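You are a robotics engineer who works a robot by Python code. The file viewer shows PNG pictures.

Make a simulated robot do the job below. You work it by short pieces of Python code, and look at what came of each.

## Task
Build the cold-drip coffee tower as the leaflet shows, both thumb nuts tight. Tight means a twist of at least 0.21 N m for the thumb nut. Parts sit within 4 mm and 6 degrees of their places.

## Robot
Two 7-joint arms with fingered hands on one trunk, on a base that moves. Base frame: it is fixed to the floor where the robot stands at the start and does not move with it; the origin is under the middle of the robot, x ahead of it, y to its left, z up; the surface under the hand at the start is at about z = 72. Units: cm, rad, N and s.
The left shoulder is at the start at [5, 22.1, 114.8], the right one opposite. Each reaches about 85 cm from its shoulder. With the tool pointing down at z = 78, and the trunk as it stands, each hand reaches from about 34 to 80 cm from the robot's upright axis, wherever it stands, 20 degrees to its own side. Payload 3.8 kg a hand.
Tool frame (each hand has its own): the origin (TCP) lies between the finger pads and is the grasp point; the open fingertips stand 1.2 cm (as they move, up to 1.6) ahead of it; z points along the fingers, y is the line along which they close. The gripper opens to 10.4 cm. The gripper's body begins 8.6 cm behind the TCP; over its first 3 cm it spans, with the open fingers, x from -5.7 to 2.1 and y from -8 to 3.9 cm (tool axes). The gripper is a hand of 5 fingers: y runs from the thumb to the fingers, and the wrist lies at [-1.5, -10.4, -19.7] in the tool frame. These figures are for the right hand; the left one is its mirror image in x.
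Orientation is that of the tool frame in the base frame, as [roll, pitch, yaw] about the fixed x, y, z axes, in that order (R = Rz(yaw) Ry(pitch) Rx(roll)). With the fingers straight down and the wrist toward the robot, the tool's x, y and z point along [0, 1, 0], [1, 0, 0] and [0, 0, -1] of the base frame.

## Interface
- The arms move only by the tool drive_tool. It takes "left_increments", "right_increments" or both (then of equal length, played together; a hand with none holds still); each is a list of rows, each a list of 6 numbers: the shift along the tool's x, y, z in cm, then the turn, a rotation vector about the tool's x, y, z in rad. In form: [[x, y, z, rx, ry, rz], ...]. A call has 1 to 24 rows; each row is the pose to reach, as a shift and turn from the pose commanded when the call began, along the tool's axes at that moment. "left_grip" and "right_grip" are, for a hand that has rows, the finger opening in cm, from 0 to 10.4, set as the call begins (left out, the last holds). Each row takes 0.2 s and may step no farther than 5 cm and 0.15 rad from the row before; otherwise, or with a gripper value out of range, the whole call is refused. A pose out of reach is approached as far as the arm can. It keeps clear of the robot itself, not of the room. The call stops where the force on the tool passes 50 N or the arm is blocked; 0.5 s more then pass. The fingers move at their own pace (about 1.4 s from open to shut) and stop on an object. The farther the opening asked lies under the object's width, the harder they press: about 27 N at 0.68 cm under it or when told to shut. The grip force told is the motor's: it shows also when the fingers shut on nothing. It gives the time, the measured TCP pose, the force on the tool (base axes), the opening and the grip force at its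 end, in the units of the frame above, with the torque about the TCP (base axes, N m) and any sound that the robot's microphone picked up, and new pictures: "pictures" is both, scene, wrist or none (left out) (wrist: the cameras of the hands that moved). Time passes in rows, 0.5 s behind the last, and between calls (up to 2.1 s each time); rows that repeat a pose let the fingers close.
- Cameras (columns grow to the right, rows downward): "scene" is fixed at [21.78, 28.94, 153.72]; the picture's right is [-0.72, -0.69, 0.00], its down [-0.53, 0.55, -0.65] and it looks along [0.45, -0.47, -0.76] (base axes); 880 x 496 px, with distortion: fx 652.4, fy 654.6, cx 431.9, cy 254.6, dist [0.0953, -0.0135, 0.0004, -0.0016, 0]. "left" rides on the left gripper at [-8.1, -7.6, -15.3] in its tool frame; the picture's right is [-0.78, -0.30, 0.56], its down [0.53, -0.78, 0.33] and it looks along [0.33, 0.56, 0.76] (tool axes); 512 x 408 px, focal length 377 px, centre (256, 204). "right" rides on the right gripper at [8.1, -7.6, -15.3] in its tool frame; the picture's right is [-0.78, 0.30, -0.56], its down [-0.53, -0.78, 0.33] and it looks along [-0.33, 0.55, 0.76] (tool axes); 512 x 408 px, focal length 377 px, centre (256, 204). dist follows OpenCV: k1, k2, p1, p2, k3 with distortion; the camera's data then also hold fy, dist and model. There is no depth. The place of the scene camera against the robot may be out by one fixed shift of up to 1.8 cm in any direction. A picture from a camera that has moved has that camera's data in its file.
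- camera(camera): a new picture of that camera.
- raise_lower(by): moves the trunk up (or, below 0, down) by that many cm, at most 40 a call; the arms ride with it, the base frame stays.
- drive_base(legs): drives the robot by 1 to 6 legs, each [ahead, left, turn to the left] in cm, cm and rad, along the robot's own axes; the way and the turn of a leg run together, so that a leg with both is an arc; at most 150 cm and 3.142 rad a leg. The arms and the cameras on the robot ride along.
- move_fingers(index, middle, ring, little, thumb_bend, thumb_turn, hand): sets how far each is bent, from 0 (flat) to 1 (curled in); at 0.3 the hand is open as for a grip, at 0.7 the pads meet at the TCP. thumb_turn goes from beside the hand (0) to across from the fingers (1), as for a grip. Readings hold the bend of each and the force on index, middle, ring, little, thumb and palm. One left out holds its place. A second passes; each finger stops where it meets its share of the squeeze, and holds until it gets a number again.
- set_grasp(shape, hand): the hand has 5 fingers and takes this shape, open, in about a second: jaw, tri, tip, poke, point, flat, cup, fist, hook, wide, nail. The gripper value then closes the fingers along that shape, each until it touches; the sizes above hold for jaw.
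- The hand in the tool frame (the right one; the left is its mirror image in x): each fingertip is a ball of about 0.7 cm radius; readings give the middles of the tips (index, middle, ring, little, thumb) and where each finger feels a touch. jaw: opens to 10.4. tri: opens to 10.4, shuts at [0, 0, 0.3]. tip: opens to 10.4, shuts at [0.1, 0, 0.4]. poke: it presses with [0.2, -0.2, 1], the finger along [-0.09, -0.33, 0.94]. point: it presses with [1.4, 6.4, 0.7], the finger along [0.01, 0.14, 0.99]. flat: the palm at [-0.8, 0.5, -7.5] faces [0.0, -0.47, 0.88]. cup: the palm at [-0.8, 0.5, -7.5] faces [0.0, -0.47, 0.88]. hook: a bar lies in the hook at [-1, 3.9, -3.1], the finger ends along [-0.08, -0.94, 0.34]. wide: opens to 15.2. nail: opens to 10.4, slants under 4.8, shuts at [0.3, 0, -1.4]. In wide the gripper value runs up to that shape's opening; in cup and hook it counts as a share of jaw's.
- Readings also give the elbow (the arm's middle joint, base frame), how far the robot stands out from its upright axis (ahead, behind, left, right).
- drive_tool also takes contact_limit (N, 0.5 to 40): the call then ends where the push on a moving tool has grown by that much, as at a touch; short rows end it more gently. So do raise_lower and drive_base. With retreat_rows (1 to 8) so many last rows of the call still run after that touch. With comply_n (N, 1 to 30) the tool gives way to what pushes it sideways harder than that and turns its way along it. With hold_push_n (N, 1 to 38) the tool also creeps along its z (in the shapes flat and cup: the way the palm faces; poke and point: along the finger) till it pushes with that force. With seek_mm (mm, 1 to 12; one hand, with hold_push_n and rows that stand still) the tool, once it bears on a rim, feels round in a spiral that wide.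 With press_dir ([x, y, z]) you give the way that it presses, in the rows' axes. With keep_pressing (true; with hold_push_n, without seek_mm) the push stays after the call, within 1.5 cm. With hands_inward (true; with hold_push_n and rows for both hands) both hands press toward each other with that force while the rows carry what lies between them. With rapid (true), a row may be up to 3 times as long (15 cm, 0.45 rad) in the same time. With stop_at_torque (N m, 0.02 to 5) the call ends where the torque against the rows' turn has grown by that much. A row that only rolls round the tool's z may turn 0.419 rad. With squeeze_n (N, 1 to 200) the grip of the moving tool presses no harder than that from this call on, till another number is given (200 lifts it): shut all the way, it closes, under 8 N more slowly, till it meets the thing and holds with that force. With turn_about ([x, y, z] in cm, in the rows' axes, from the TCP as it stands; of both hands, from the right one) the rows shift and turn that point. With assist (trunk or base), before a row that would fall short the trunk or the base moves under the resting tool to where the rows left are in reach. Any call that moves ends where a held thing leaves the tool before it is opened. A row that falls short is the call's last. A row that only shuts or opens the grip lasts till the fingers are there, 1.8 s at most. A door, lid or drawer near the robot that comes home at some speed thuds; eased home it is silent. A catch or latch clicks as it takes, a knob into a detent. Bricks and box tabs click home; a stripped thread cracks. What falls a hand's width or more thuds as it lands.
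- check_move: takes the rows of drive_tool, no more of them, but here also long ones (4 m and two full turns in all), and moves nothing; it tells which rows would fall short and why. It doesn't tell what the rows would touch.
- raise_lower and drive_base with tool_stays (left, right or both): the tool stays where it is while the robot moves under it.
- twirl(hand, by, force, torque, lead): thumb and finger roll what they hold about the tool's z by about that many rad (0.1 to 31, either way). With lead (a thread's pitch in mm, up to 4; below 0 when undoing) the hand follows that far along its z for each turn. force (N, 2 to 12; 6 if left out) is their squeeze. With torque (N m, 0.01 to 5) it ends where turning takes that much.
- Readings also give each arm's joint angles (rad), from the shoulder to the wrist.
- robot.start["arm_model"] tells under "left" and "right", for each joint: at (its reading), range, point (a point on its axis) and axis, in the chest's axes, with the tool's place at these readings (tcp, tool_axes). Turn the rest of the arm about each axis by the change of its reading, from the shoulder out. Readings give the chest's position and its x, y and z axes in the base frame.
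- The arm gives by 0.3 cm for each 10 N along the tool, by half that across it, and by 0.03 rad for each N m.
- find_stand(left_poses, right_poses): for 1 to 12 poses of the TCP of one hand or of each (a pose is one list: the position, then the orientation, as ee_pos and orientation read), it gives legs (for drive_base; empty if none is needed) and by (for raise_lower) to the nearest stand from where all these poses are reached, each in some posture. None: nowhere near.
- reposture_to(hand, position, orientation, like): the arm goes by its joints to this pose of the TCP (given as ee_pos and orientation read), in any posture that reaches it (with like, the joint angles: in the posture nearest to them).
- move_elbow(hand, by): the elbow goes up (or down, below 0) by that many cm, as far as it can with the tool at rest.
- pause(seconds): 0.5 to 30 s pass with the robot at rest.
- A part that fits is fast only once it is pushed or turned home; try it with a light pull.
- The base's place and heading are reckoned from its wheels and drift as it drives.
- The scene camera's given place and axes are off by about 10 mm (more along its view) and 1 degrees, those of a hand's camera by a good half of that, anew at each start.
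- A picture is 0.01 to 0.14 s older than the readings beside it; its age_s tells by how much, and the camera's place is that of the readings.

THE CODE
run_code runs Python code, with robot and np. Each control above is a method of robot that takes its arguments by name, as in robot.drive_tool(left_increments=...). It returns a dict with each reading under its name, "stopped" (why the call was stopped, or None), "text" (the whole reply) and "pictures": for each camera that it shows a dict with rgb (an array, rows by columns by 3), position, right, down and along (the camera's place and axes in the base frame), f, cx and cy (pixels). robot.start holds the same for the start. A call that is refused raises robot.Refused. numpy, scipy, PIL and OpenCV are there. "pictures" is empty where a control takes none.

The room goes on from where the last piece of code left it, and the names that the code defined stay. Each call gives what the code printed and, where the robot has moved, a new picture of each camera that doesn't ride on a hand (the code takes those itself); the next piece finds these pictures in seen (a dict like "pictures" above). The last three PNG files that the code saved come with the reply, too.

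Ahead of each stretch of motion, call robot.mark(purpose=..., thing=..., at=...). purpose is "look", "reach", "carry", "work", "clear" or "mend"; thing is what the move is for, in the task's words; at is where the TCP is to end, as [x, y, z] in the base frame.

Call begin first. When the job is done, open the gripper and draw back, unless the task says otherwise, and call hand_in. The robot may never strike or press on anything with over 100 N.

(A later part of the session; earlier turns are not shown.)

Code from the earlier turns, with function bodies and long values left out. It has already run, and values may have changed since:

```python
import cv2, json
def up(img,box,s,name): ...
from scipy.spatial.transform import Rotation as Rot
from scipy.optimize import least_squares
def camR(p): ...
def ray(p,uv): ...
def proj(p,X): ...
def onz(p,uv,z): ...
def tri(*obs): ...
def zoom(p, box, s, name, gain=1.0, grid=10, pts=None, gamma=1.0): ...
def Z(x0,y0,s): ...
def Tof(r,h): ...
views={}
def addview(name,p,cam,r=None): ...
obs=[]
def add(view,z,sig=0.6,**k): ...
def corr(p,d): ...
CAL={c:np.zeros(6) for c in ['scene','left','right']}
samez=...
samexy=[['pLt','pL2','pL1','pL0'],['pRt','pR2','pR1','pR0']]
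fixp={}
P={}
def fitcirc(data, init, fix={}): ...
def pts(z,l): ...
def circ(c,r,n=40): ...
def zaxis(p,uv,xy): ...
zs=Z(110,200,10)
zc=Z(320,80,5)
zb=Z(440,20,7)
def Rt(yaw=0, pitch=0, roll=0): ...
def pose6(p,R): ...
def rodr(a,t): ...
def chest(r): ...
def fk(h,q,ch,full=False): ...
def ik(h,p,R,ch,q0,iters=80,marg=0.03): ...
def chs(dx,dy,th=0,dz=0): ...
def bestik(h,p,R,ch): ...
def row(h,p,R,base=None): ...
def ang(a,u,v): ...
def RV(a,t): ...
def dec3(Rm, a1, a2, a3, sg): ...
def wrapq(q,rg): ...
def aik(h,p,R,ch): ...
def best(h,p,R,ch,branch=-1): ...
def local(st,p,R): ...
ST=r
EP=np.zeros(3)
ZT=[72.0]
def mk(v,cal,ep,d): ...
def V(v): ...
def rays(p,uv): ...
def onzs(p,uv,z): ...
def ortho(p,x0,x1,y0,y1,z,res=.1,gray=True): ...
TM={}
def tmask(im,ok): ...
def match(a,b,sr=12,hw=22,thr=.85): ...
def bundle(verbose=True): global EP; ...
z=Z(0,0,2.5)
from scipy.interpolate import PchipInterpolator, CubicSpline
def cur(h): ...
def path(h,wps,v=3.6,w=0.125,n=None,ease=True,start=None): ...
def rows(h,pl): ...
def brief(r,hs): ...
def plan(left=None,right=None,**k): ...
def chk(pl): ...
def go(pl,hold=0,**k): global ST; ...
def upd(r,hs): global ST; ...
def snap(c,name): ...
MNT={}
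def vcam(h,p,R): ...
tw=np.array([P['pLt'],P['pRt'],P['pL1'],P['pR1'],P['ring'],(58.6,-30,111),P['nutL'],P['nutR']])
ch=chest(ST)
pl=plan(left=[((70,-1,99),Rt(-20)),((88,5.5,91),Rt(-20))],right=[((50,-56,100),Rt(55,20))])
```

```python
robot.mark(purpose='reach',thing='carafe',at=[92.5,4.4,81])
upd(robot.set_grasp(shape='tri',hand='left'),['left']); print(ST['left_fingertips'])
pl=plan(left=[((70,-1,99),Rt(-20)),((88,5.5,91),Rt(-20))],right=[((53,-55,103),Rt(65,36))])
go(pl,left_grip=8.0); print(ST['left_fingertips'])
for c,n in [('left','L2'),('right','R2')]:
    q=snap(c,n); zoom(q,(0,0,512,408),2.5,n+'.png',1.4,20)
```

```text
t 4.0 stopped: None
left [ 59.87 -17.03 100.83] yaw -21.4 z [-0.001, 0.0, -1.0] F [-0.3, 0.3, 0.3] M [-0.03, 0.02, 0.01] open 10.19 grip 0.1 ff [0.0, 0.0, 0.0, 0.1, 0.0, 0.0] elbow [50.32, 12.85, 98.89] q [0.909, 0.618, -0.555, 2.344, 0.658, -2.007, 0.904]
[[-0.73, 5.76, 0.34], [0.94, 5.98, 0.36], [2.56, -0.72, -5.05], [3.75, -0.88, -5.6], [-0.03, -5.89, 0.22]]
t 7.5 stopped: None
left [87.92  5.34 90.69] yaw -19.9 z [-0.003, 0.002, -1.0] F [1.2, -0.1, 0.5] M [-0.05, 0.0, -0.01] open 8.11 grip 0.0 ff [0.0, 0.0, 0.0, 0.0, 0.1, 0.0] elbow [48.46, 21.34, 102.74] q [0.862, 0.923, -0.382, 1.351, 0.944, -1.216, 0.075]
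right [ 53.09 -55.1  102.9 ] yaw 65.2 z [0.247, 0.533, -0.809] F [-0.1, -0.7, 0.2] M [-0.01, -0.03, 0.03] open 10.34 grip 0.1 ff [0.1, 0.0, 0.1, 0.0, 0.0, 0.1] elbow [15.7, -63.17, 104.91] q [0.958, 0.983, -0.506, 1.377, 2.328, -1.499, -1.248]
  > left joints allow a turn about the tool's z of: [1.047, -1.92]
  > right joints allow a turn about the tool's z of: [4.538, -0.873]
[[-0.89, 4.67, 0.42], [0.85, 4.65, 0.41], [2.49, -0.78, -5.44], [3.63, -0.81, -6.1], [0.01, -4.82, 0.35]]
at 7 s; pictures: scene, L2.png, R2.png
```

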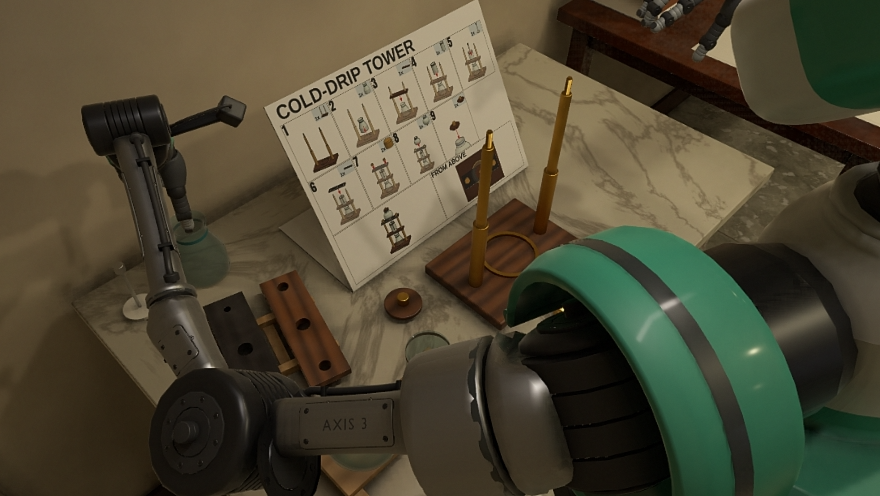

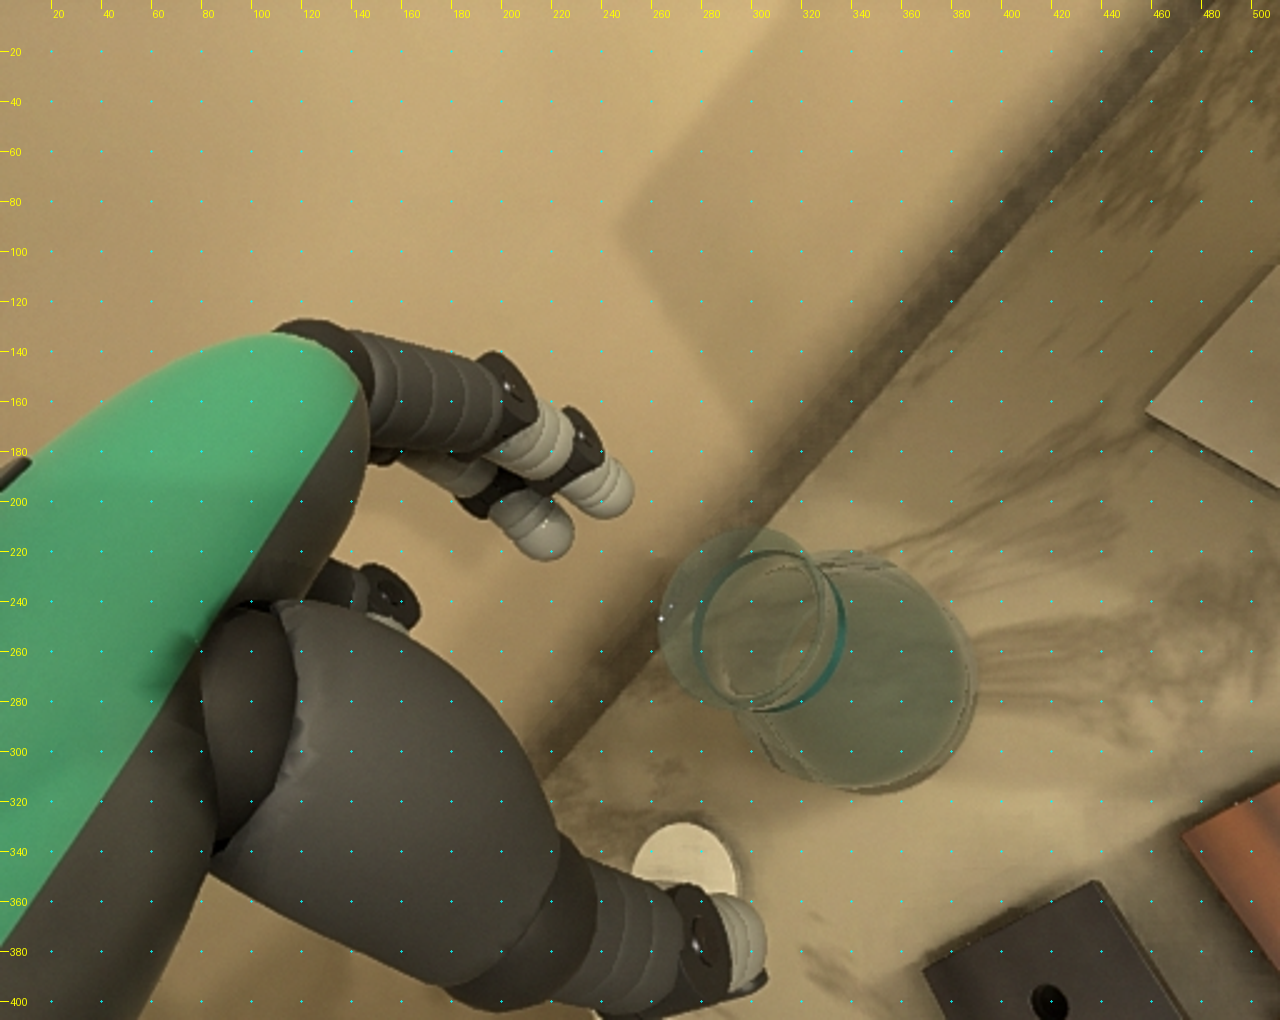

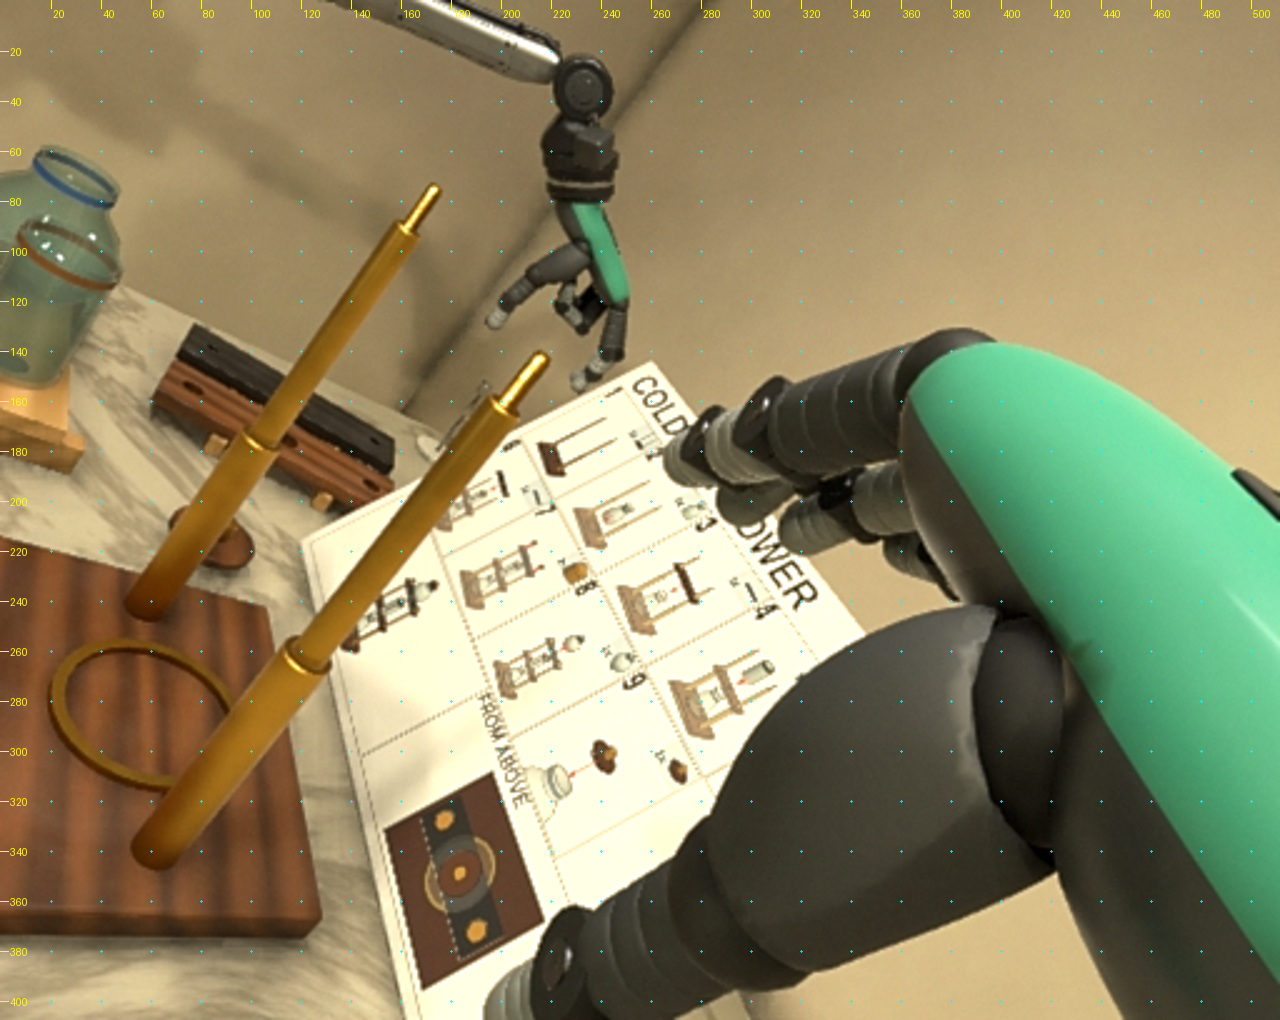

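```python
z=Z(0,0,2.5)
add('L2',z,0.6,dfl=(922,969),dfr=(1098,880),dhf=(1050,1002),bfl=(1181,836),leafB=(1144,411))
add('S0',Z(60,190,4),0.7,leafB=(875,150))
add('R2',z,0.7,pLt=(434,187),pL2=(408,230),pL1=(260,440),pRt=(541,357),pR2=(505,406),pR1=(308,655),leaf=(301,541),pL0=(146,604),pR0=(154,848),ring=(146,713))
add('R2',z,1.5,Bfl=(266,606),Bfr=(321,915))
def tipobs(view,h,r,i,xy,z,name,sg=.12):
    p,R=Tof(r,h); fixp[name]=(p+R@np.array(r[h+'_fingertips'][i]),sg); P[name]=fixp[name][0].copy(); obs.append((view,name,np.array(z(*xy)),.7))
tipobs('L2','left',ST,0,(605,489),z,'t2i');tipobs('L2','left',ST,1,(545,531),z,'t2m')
tipobs('R2','left',ST,4,(496,319),z,'t2t',.2); obs.append(('R2','t2i',np.array(z(581,381)),.8))
tipobs('R2','right',ST,0,(692,459),z,'r2i');tipobs('R2','right',ST,1,(744,498),z,'r2m')
print(match('S0','L2'),match('L0','L2'))
bundle()
for n in ['pLt','pL2','pL1','pL0','pRt','ring','bhc','dhc','fd','knob','nutL','nutR']: print(n,P[n])
zoom(V('L2'),(250,200,400,330),8,'a.png',1.8,10)
zoom(V('R2'),(0,40,110,200),8,'b.png',1.5,10)
```

```text
0 0
cost 46.8 n 509 {'scene': [1.338, 1.277, 1.293, 0.016, 0.008, -0.004], 'left': [0.08, -0.015, 0.17, -0.001, 0.009, 0.006], 'right': [-0.175, -0.034, 0.182, -0.004, 0.006, -0.006]} EP [0.1418, 0.0362, 0.0032] zt 72.09
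sd [0.089, 0.082, 0.131, 0.002, 0.002, 0.002, 0.098, 0.082, 0.104, 0.002, 0.002, 0.002, 0.084, 0.09, 0.002, 0.134]
pLt [ 58.68 -22.18 102.73]
pL2 [ 58.67 -22.23 100.36]
pL1 [ 58.66 -22.2   86.82]
pL0 [ 58.65 -22.19  74.17]
pRt [ 58.37 -37.81 102.71]
ring [ 58.4  -29.96  74.25]
bhc [71.08  1.07 74.75]
dhc [73.52  9.15 74.75]
fd [92.38 14.63 72.34]
knob [ 64.29 -12.23  74.78]
nutL [ 46.06 -15.28  74.01]
nutR [ 46.51 -28.17  74.01]
at 7 s; pictures: a.png, b.png
```

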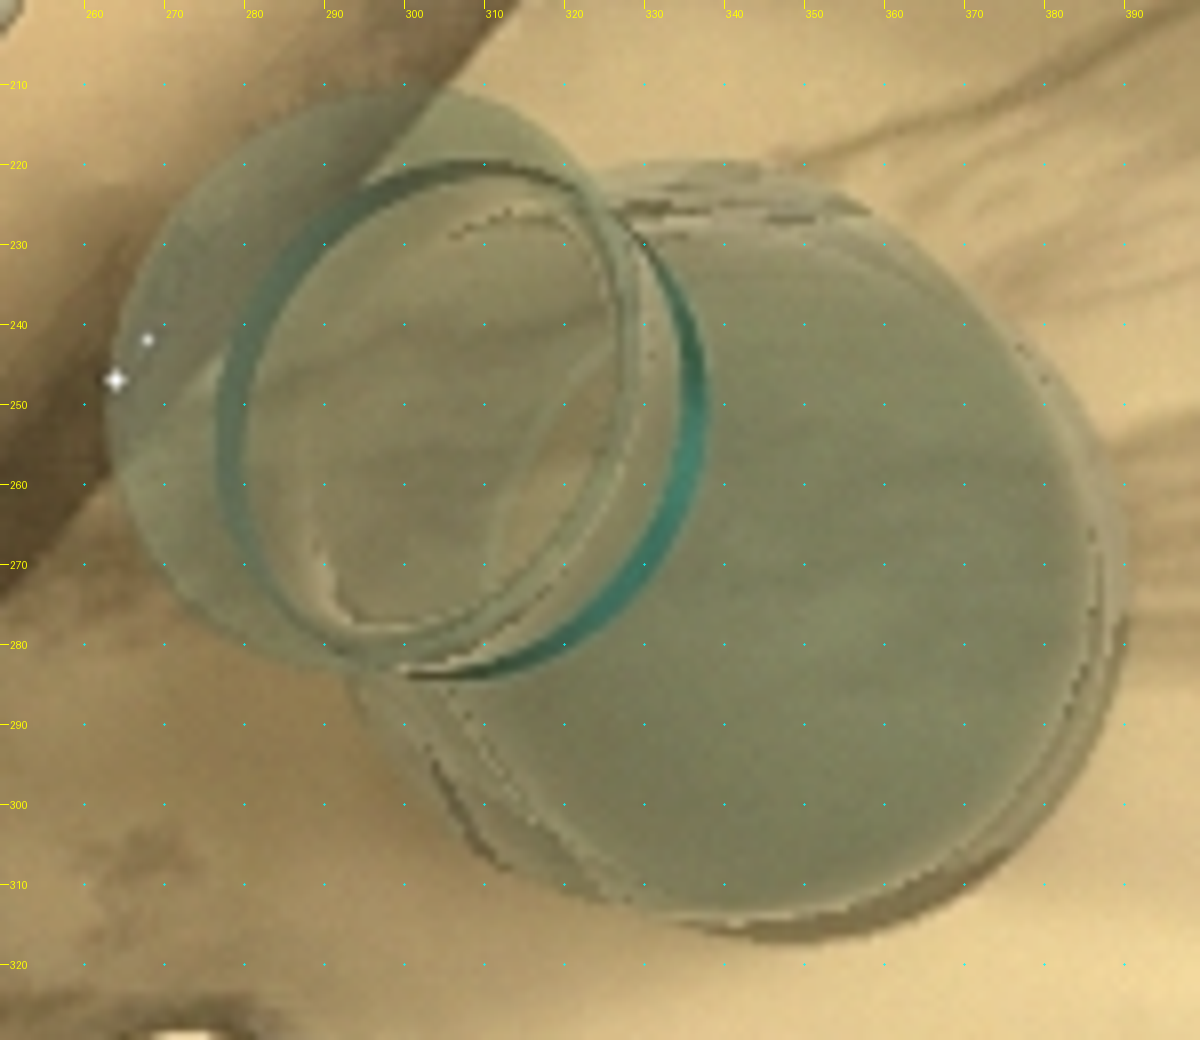

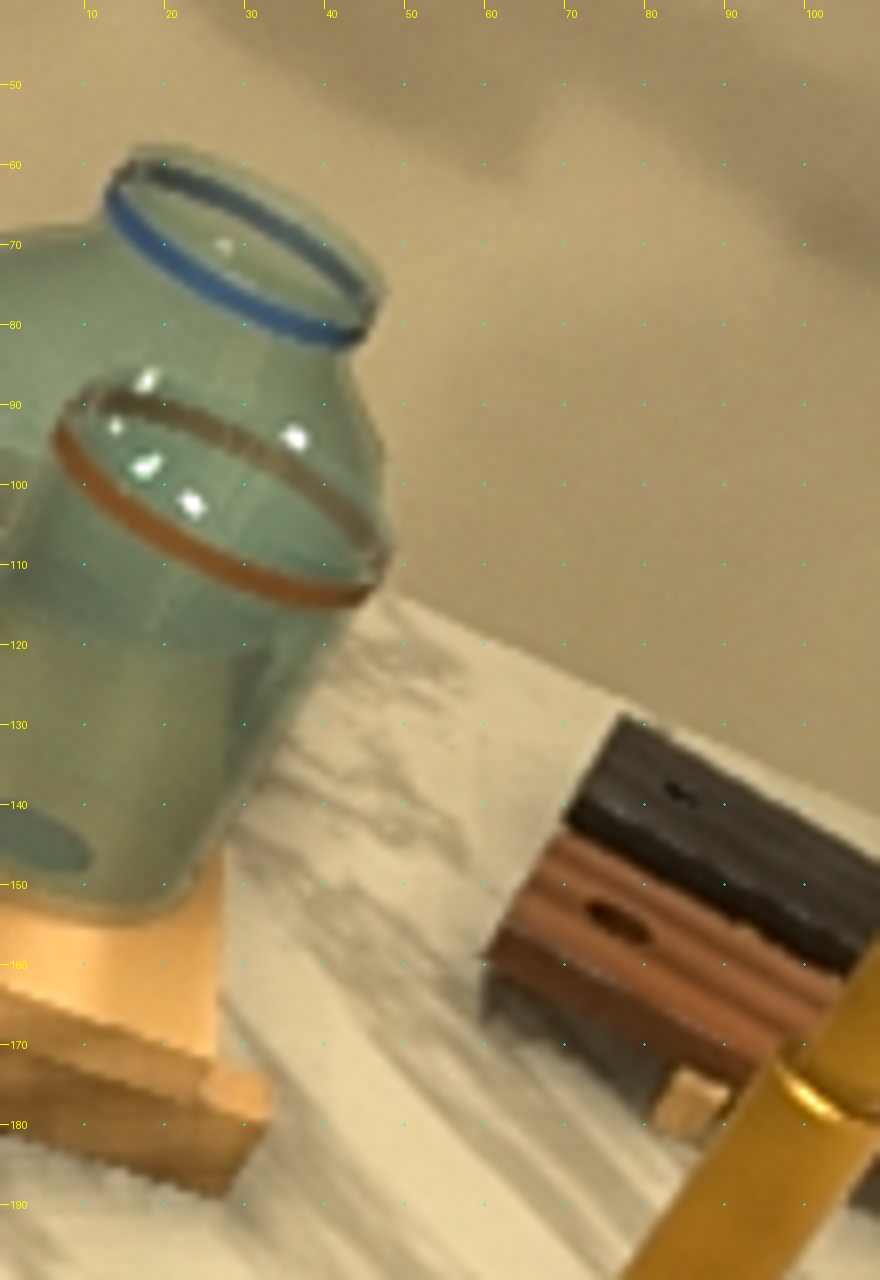

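```python
za=Z(250,200,8); zr=Z(0,40,8)
cn=fitcirc([(V('S0'),pts(zs,[(640,385),(690,425),(770,440),(860,420),(930,375),(968,320),(635,300),(690,240),(760,205),(830,195),(900,205)])),(V('L2'),pts(za,[(230,430),(265,295),(370,195),(480,166),(570,188),(660,275),(694,400),(675,520),(610,615),(520,665),(440,676),(260,585)]))],[92,3,81,3]);print('neck',cn)
cr=fitcirc([(V('S0'),pts(zs,[(570,255),(600,180),(690,120),(810,100),(910,125),(955,200),(910,290),(830,340),(730,362),(620,335)])),(V('L2'),pts(za,[(106,420),(135,280),(230,150),(330,98),(440,90),(540,130),(610,210),(638,340),(610,490),(530,600),(420,660),(250,650),(150,565)]))],[92,3,82,3]);print('rim',cr)
for zz in [72.3,73,73.5,74]:
    print('foot',fitcirc([(V('L2'),pts(za,[(680,925),(800,943),(920,920),(1030,845),(1100,730),(1128,600),(1110,460)]))],[92,3,73,3],{2:zz}))
bl=fitcirc([(V('L0'),pts(zc,[(168,620),(200,540),(280,482),(350,475),(430,505),(477,600),(450,685),(380,745),(300,762),(210,725)])),(V('R2'),pts(zr,[(112,200),(160,255),(240,308),(330,335),(372,305),(320,255),(230,200),(150,172)]))],[51,7,84,3]);print('bulb band',bl)
cy=fitcirc([(V('L0'),pts(zb,[(500,565),(400,590),(300,650),(230,730),(210,810),(235,910),(300,975),(400,1012),(480,1020)])),(V('R2'),pts(zr,[(60,440),(120,510),(220,570),(330,598),(380,560),(320,490),(220,432),(120,402)]))],[51,-3,84,3]);print('cyl band',cy)
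z=Z(0,0,2.5)
print('ring outer',fitcirc([(V('L1'),pts(z,[(1102,580),(1125,515),(1190,473),(1260,462),(1125,645),(1190,688),(1260,701)])),(V('R0'),pts(Z(0,0,3.5),[(637,830),(670,750),(740,721),(815,752),(863,860),(835,940),(765,971),(680,930)]))],[58,-30,74,4]))
print('ring inner',fitcirc([(V('L1'),pts(z,[(1117,580),(1138,525),(1195,487),(1260,476),(1138,636),(1195,674),(1260,685)])),(V('R0'),pts(Z(0,0,3.5),[(654,830),(682,762),(740,738),(805,765),(847,860),(823,928),(765,954),(692,918)]))],[58,-30,74,4]))
```

```text
neck (array([91.96,  4.1 , 80.79,  2.44]), 0.041)
rim (array([91.94,  4.1 , 82.64,  2.65]), 0.027)
foot (array([92.04,  4.15, 72.3 ,  4.  ]), 0.024)
foot (array([91.75,  4.07, 73.  ,  3.92]), 0.024)
foot (array([91.54,  4.01, 73.5 ,  3.86]), 0.023)
foot (array([91.33,  3.96, 74.  ,  3.8 ]), 0.023)
bulb band (array([51.24,  7.39, 84.05,  2.71]), 0.093)
cyl band (array([50.94, -3.71, 83.59,  2.88]), 0.044)
ring outer (array([ 58.48, -29.93,  74.75,   4.69]), 0.04)
ring inner (array([ 58.51, -29.94,  74.6 ,   4.07]), 0.061)
at 7 s; pictures: none, as the robot has not moved
```

```python
robot.mark(purpose='reach',thing='carafe',at=[91.85,4.14,82.0])
g=np.array([91.85,4.14,82.0])
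pl=plan(left=[(g+[-.3,.1,4.5],Rt(-20)),(g,Rt(-20))],v=2.6)
go(pl)
q=snap('left','L3'); zoom(q,(100,100,450,408),3.5,'a.png',1.6,20,pts=proj(q,circ(cr[0][:3],cr[0][3])))
```

```text
t 9.1 stopped: None
left [91.85  4.21 82.08] yaw -20.2 z [0.005, -0.002, -1.0] F [0.3, -0.1, 0.7] M [0.01, -0.01, 0.01] open 8.11 grip 0.0 ff [0.0, 0.0, 0.0, 0.1, 0.0, 0.1] elbow [50.54, 16.45, 100.8] q [0.922, 0.745, -0.445, 1.016, 0.881, -1.011, -0.079]
  > left joints allow a turn about the tool's z of: [0.524, -1.571]
at 9 s; pictures: scene, a.png
```

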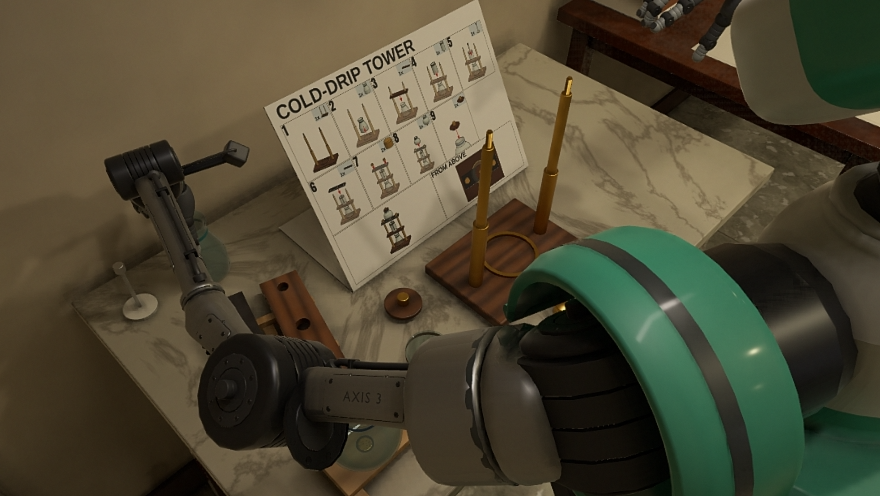

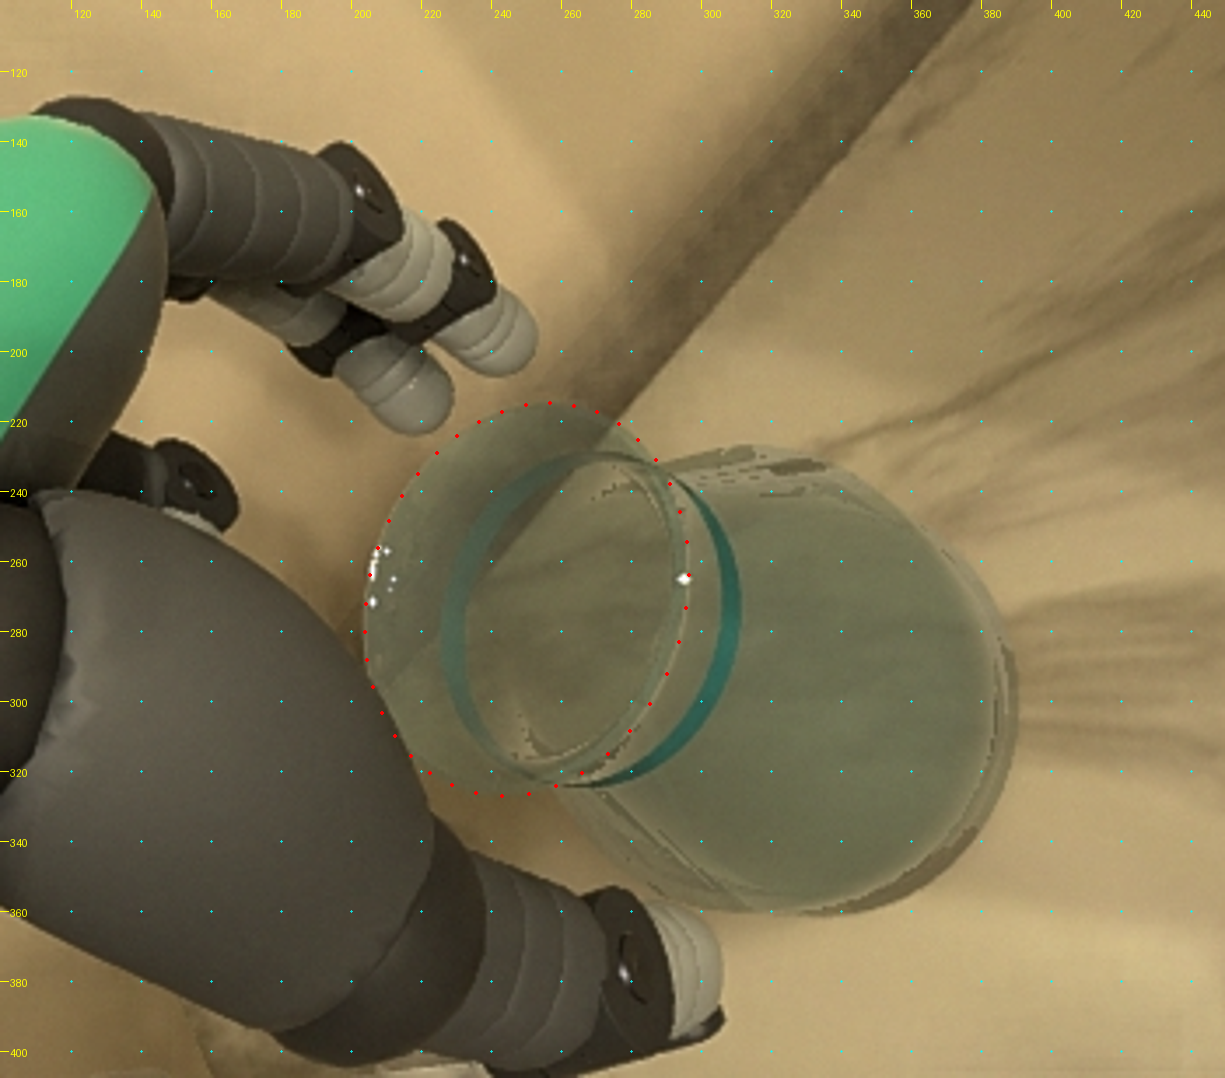

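```python
def grip(h,val,sq=None,n=1,**k):
    if sq: k['squeeze_n']=sq
    r=go({h+'_increments':[[0]*6]*n},**{h+'_grip':val},**k); print(r[h+'_fingertips']); return r
r=grip('left',0,10)
q=snap('left','L4'); zoom(q,(100,100,450,408),3.5,'a.png',1.6,20,pts=proj(q,circ(cr[0][:3],cr[0][3])))
```

```text
t 12.1 stopped: None
left [91.93  4.35 82.12] yaw -20.2 z [0.006, -0.0, -1.0] F [-0.2, 0.7, 0.2] M [0.02, 0.04, 0.03] open 4.11 grip 9.9 ff [3.8, 5.6, 0.0, 0.0, 9.1, 0.1] elbow [50.54, 16.45, 100.8] q [0.923, 0.745, -0.447, 1.014, 0.881, -1.011, -0.079]
  > left_mean force: [0.15, 0.07, 0.08]
  > left_touch: [[-0.74, 2.29, 0.27], [0.76, 2.07, 0.23], -, -, [-0.1, -2.5, -0.09]]
  > right_mean force: [-0.07, 0.1, 0.04]
  > left joints allow a turn about the tool's z of: [0.524, -1.571]
[[-0.92, 2.84, 0.44], [0.93, 2.59, 0.4], [2.47, -0.55, -6.44], [3.63, -0.75, -6.85], [-0.09, -2.81, 0.31]]
at 12 s; pictures: scene, a.png
```

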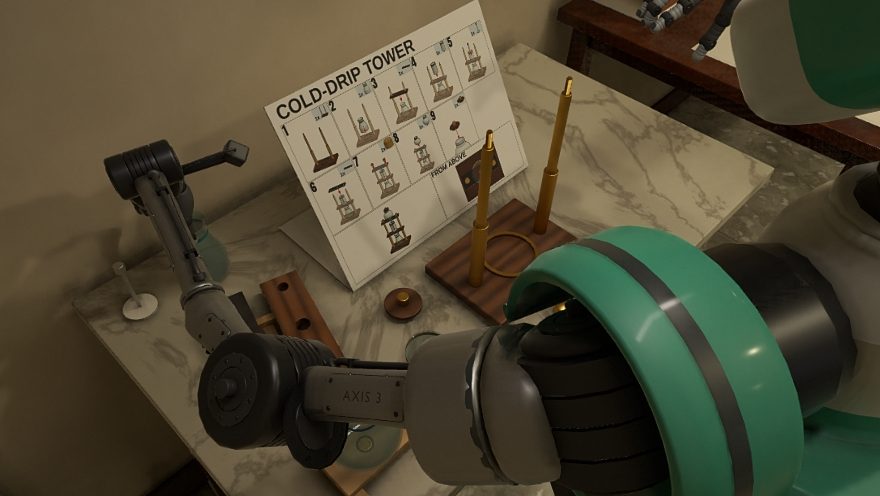

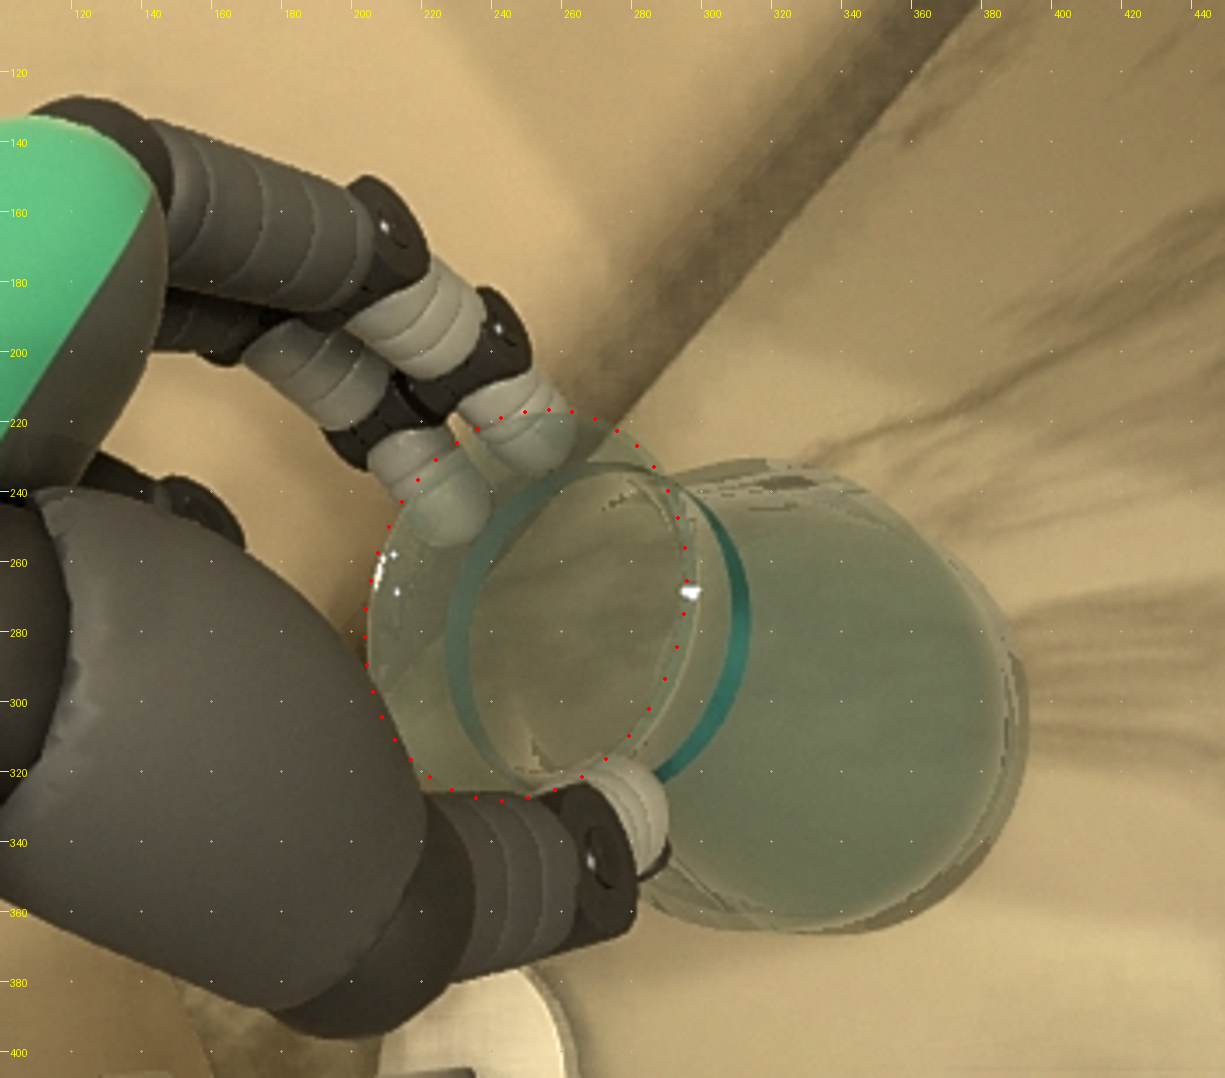

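```python
gcar=cur('left')
robot.mark(purpose='carry',thing='carafe',at=[58.5,-29.9,84.2])
W=[((90.5,4.3,87),Rt(-20)),((78,2,95),Rt(-20)),((60,-7,96.5),Rt(-16)),((50,-17,96),Rt(-10)),((49.5,-26,95),Rt(-4)),((54.5,-30.1,92),Rt(-1.2)),((58.4,-30.0,87.2),Rt(-1.2))]
pl=plan(left=W,v=3.9);chk(pl)
pp=path('left',W,v=3.9); print(np.array([p for p,R in pp]))
```

```text
22 rows: left hand would fall short: row 12, 13, 14, 15, 16 (row 12: joint 4 at its end (1 is at the shoulder); short by 3.0 cm and 0.017 rad; another posture of the arm reaches the last pose; with assist the robot looks for a place from which the rows are in reach)
[[ 91.58   4.34  83.99]
 [ 90.39   4.29  87.2 ]
 [ 87.91   4.    90.05]
 [ 84.85   3.49  92.27]
 [ 81.51   2.82  93.96]
 [ 77.95   1.99  95.01]
 [ 74.36   0.83  95.51]
 [ 70.87  -0.66  95.9 ]
 [ 67.47  -2.37  96.2 ]
 [ 64.17  -4.26  96.4 ]
 [ 60.97  -6.33  96.49]
 [ 57.84  -8.49  96.48]
 [ 54.75 -10.72  96.39]
 [ 51.93 -13.28  96.24]
 [ 50.07 -16.56  96.03]
 [ 49.72 -20.34  95.76]
 [ 49.53 -24.12  95.35]
 [ 50.26 -27.61  94.43]
 [ 53.05 -29.7   92.96]
 [ 55.93 -30.1   90.58]
 [ 57.67 -30.05  88.31]
 [ 58.4  -30.    87.2 ]]
at 12 s; pictures: scene
```

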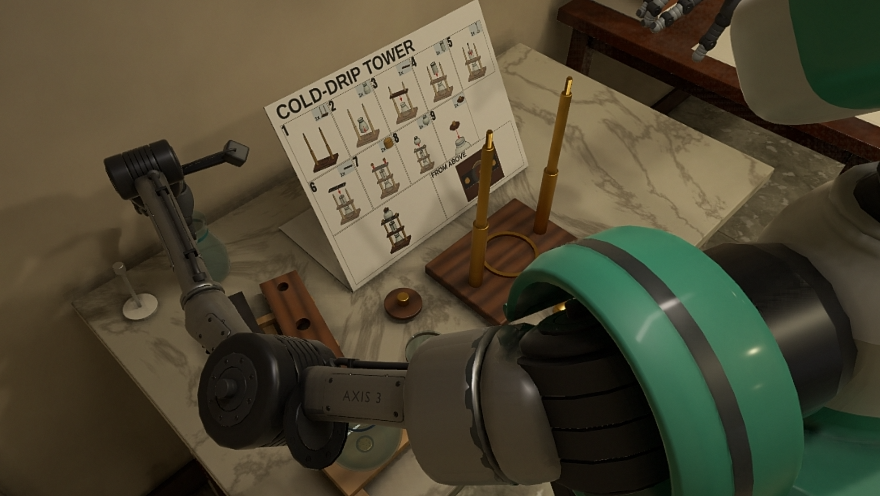

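```python
W=[((90.8,4.3,87),Rt(-20)),((80,1.5,99),Rt(-18)),((70,-11,105),Rt(-12)),((67,-22,105.5),Rt(-6)),((63,-29.3,103),Rt(-2)),((59,-30.1,96),Rt(-1.2)),((58.5,-30.0,87.3),Rt(-1.2))]
pl=plan(left=W,v=4.0);t=robot.check_move(**pl)['text'];print(len(pl['left_increments']),t[:200])
if t.startswith('every'):
    go(pl); print(ST['left_fingertips'])
    q=snap('left','L5'); zoom(q,(150,150,480,408),4,'a.png',1.6,20,pts=proj(q,circ((58.5,-29.94,74.6),4.07)))
    q=snap('right','R3'); zoom(q,(0,100,220,360),5,'b.png',1.6,20,pts=proj(q,circ((58.5,-29.94,74.6),4.07)))
```

```text
21 every row is in reach
left fingertips at the last pose, as now bent (base frame): [[61.4, -31.0, 87.1], [61.2, -29.2, 87.1], [58.1, -27.5, 93.9], [58.0, -26.3, 94.4], [55.7, -30.1, 87.2]]
t 16.7 stopped: None
left [ 58.75 -30.21  87.5 ] yaw -1.2 z [-0.005, -0.002, -1.0] F [0.3, -0.3, -1.6] M [-0.02, -0.01, -0.06] open 4.09 grip 10.2 ff [3.7, 5.6, 0.1, 0.0, 9.0, 0.1] elbow [56.0, 3.52, 109.74] q [1.543, 0.41, -1.627, 1.923, 0.768, -1.7, 1.854]
  > left_touch: [[-0.85, 2.32, 0.31], [0.65, 2.07, 0.34], -, -, [-0.07, -2.57, -0.04]]
  > left joints allow a turn about the tool's z of: [4.363, -1.396]
[[-0.92, 2.84, 0.44], [0.85, 2.49, 0.37], [2.52, -0.42, -6.55], [3.69, -0.59, -7.1], [-0.09, -2.81, 0.31]]
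at 17 s; pictures: scene, a.png, b.png
```

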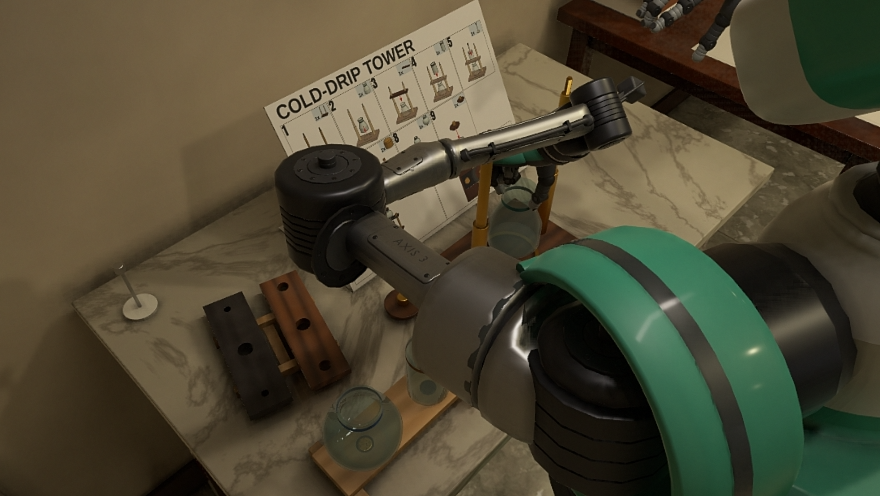

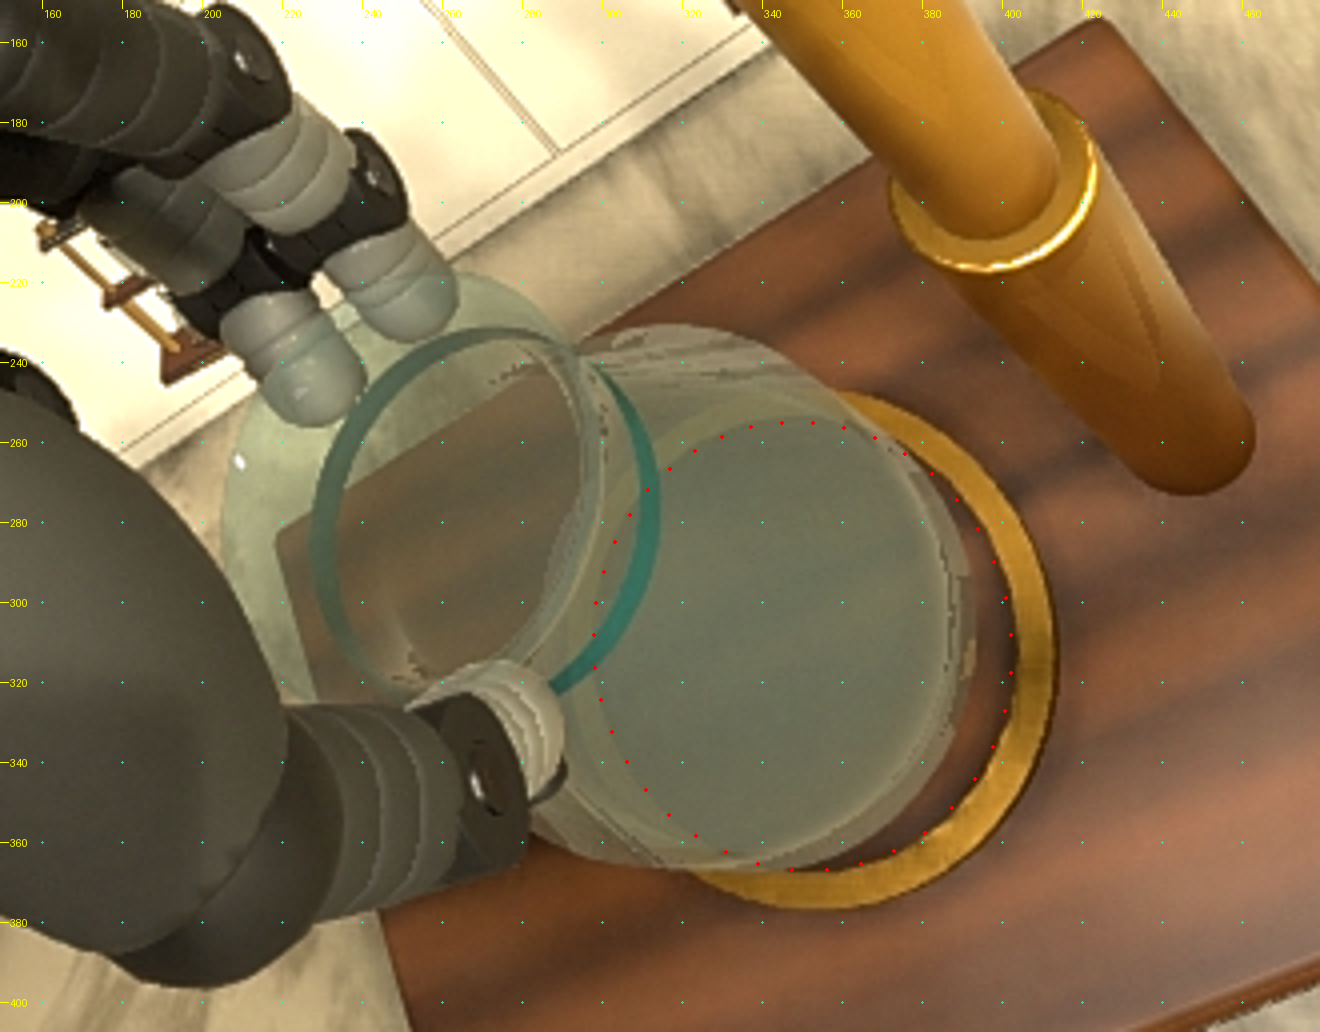

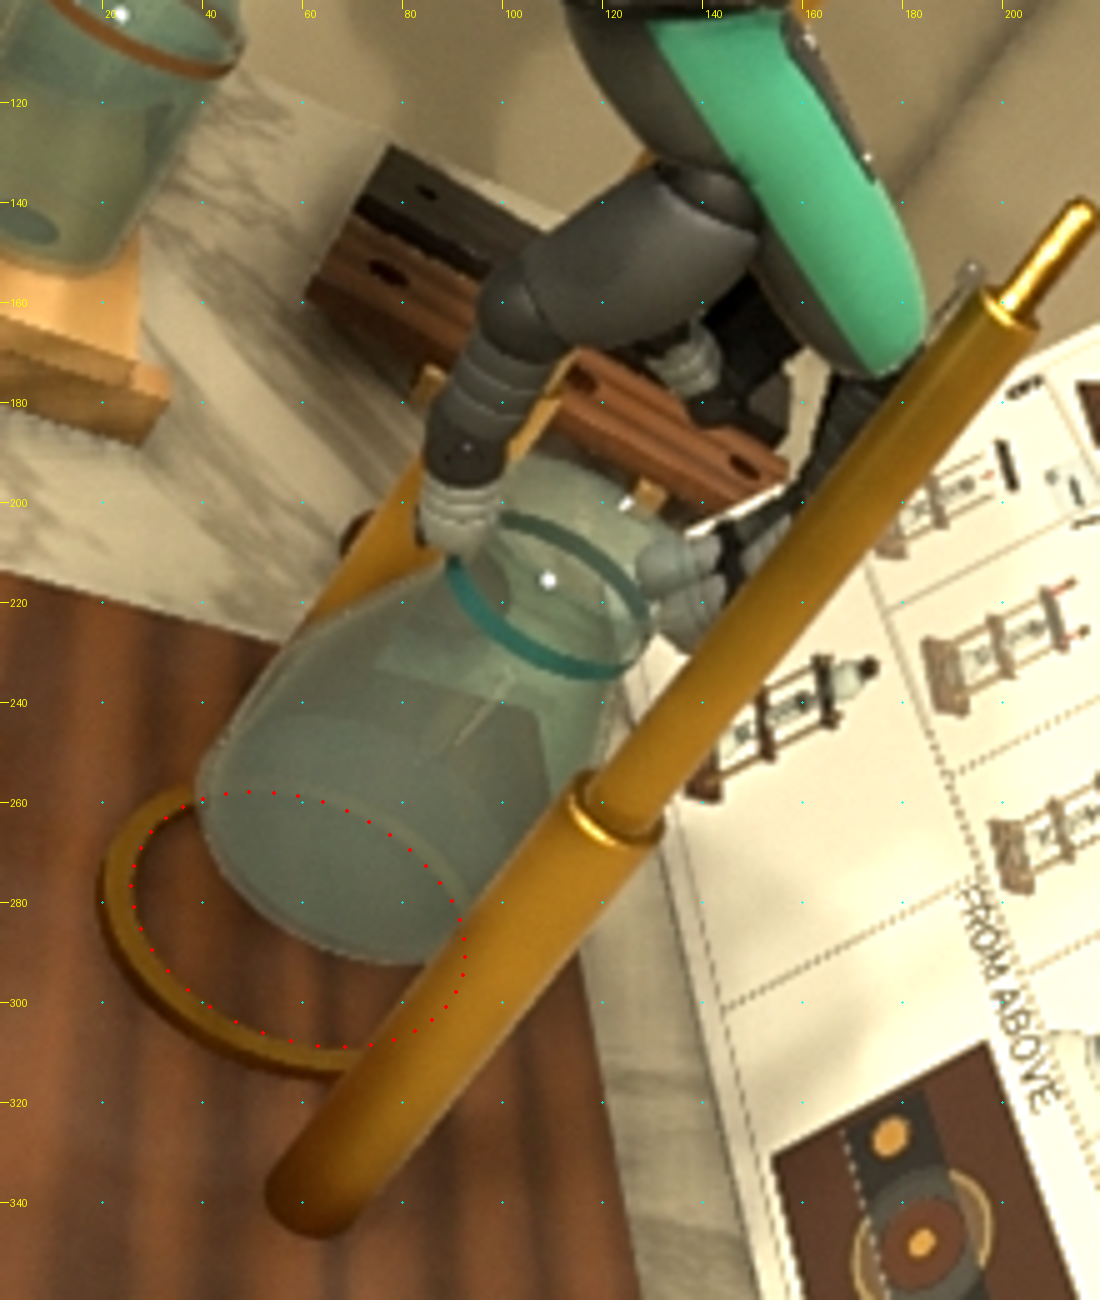

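```python
z5=Z(150,150,4); z3=Z(0,100,5)
print('band',fitcirc([(V('L5'),pts(z5,[(322,560),(345,440),(410,360),(490,333),(560,342),(625,405),(650,510),(630,605),(570,680)])),(V('R3'),pts(z3,[(452,570),(490,620),(550,658),(610,672),(645,620),(600,560),(530,522)]))],[58,-30,86,2.4]))
f5=pts(z5,[(770,865),(850,828),(920,760),(965,680),(975,610),(955,535)]); f3=pts(z3,[(196,790),(205,835),(250,895),(320,945),(400,965)])
print('foot',fitcirc([(V('L5'),f5),(V('R3'),f3)],[58,-30,78,4]))
print('foot r=3.97',fitcirc([(V('L5'),f5),(V('R3'),f3)],[58,-30,78,4],{3:3.97}))
print('ring outer',fitcirc([(V('L5'),pts(z5,[(870,395),(960,450),(1030,550),(1056,660),(1030,780),(950,865),(830,908),(720,890)])),(V('L1'),pts(Z(0,0,2.5),[(1102,580),(1125,515),(1190,473),(1260,462),(1125,645),(1190,688),(1260,701)])),(V('R3'),pts(z3,[(180,792),(125,820),(105,880),(130,950),(200,1020),(300,1065)]))],[58,-30,74,4]))
add('L5',z5,0.7,pR1=(994,180),pR0=(1190,432))
bundle()
for n in ['pLt','pL2','pL1','pL0','pRt','ring']: print(n,P[n])
```

```text
band (array([ 58.54, -30.31,  86.25,   2.46]), 0.041)
foot (array([ 58.65, -30.1 ,  77.83,   4.15]), 0.056)
foot r=3.97 (array([ 58.48, -30.22,  77.81,   3.97]), 0.061)
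ring outer (array([ 58.52, -29.98,  74.67,   4.7 ]), 0.075)
cost 47.6 n 519 {'scene': [1.299, 1.277, 1.232, 0.016, 0.008, -0.004], 'left': [0.066, -0.004, 0.192, -0.001, 0.008, 0.007], 'right': [-0.175, -0.033, 0.157, -0.004, 0.006, -0.006]} EP [0.1404, 0.0499, 0.0033] zt 72.07
sd [0.08, 0.076, 0.127, 0.002, 0.002, 0.002, 0.097, 0.082, 0.098, 0.002, 0.002, 0.002, 0.084, 0.087, 0.002, 0.132]
pLt [ 58.68 -22.17 102.74]
pL2 [ 58.68 -22.22 100.36]
pL1 [ 58.66 -22.2   86.81]
pL0 [ 58.67 -22.18  74.14]
pRt [ 58.37 -37.83 102.71]
ring [ 58.41 -29.96  74.23]
at 17 s; pictures: none, as the robot has not moved
```

```python
p,R=cur('left')
t=p+[0.0,0.2,0]
pl={'left_increments':rows('left',[(t+[0,0,-d],R) for d in (1.0,1.9,2.5,2.9,3.2,3.45,3.7)])}
go(pl,contact_limit=2.5)
q=snap('left','L6'); zoom(q,(150,150,480,408),4,'a.png',1.6,20)
q=snap('right','R4'); zoom(q,(0,200,160,360),7,'b.png',1.8,20)
```

```text
t 19.1 stopped: stopped in row 7 (left hand): the force on the tool changed by as much as was asked; the commanded pose now lies on the row's line, as far along as the tool got
left [ 58.65 -29.79  84.22] yaw -1.2 z [-0.005, -0.002, -1.0] F [1.1, -0.1, -1.4] M [0.02, -0.06, 0.04] open 4.09 grip 10.1 ff [3.9, 5.8, 0.1, 0.0, 9.1, 0.1] elbow [55.92, 3.84, 108.7] q [1.501, 0.407, -1.682, 1.897, 0.71, -1.649, 1.881]
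  > left_touch: [[-0.85, 2.25, 0.29], [0.67, 2.17, 0.47], -, -, [-0.13, -2.52, 0.06]]
  > left joints allow a turn about the tool's z of: [4.363, -1.396]
  > stopped in row 7 (left hand): the force on the tool changed by as much as was asked; the commanded pose now lies on the row's line, as far along as the tool got
at 19 s; pictures: scene, a.png, b.png
```

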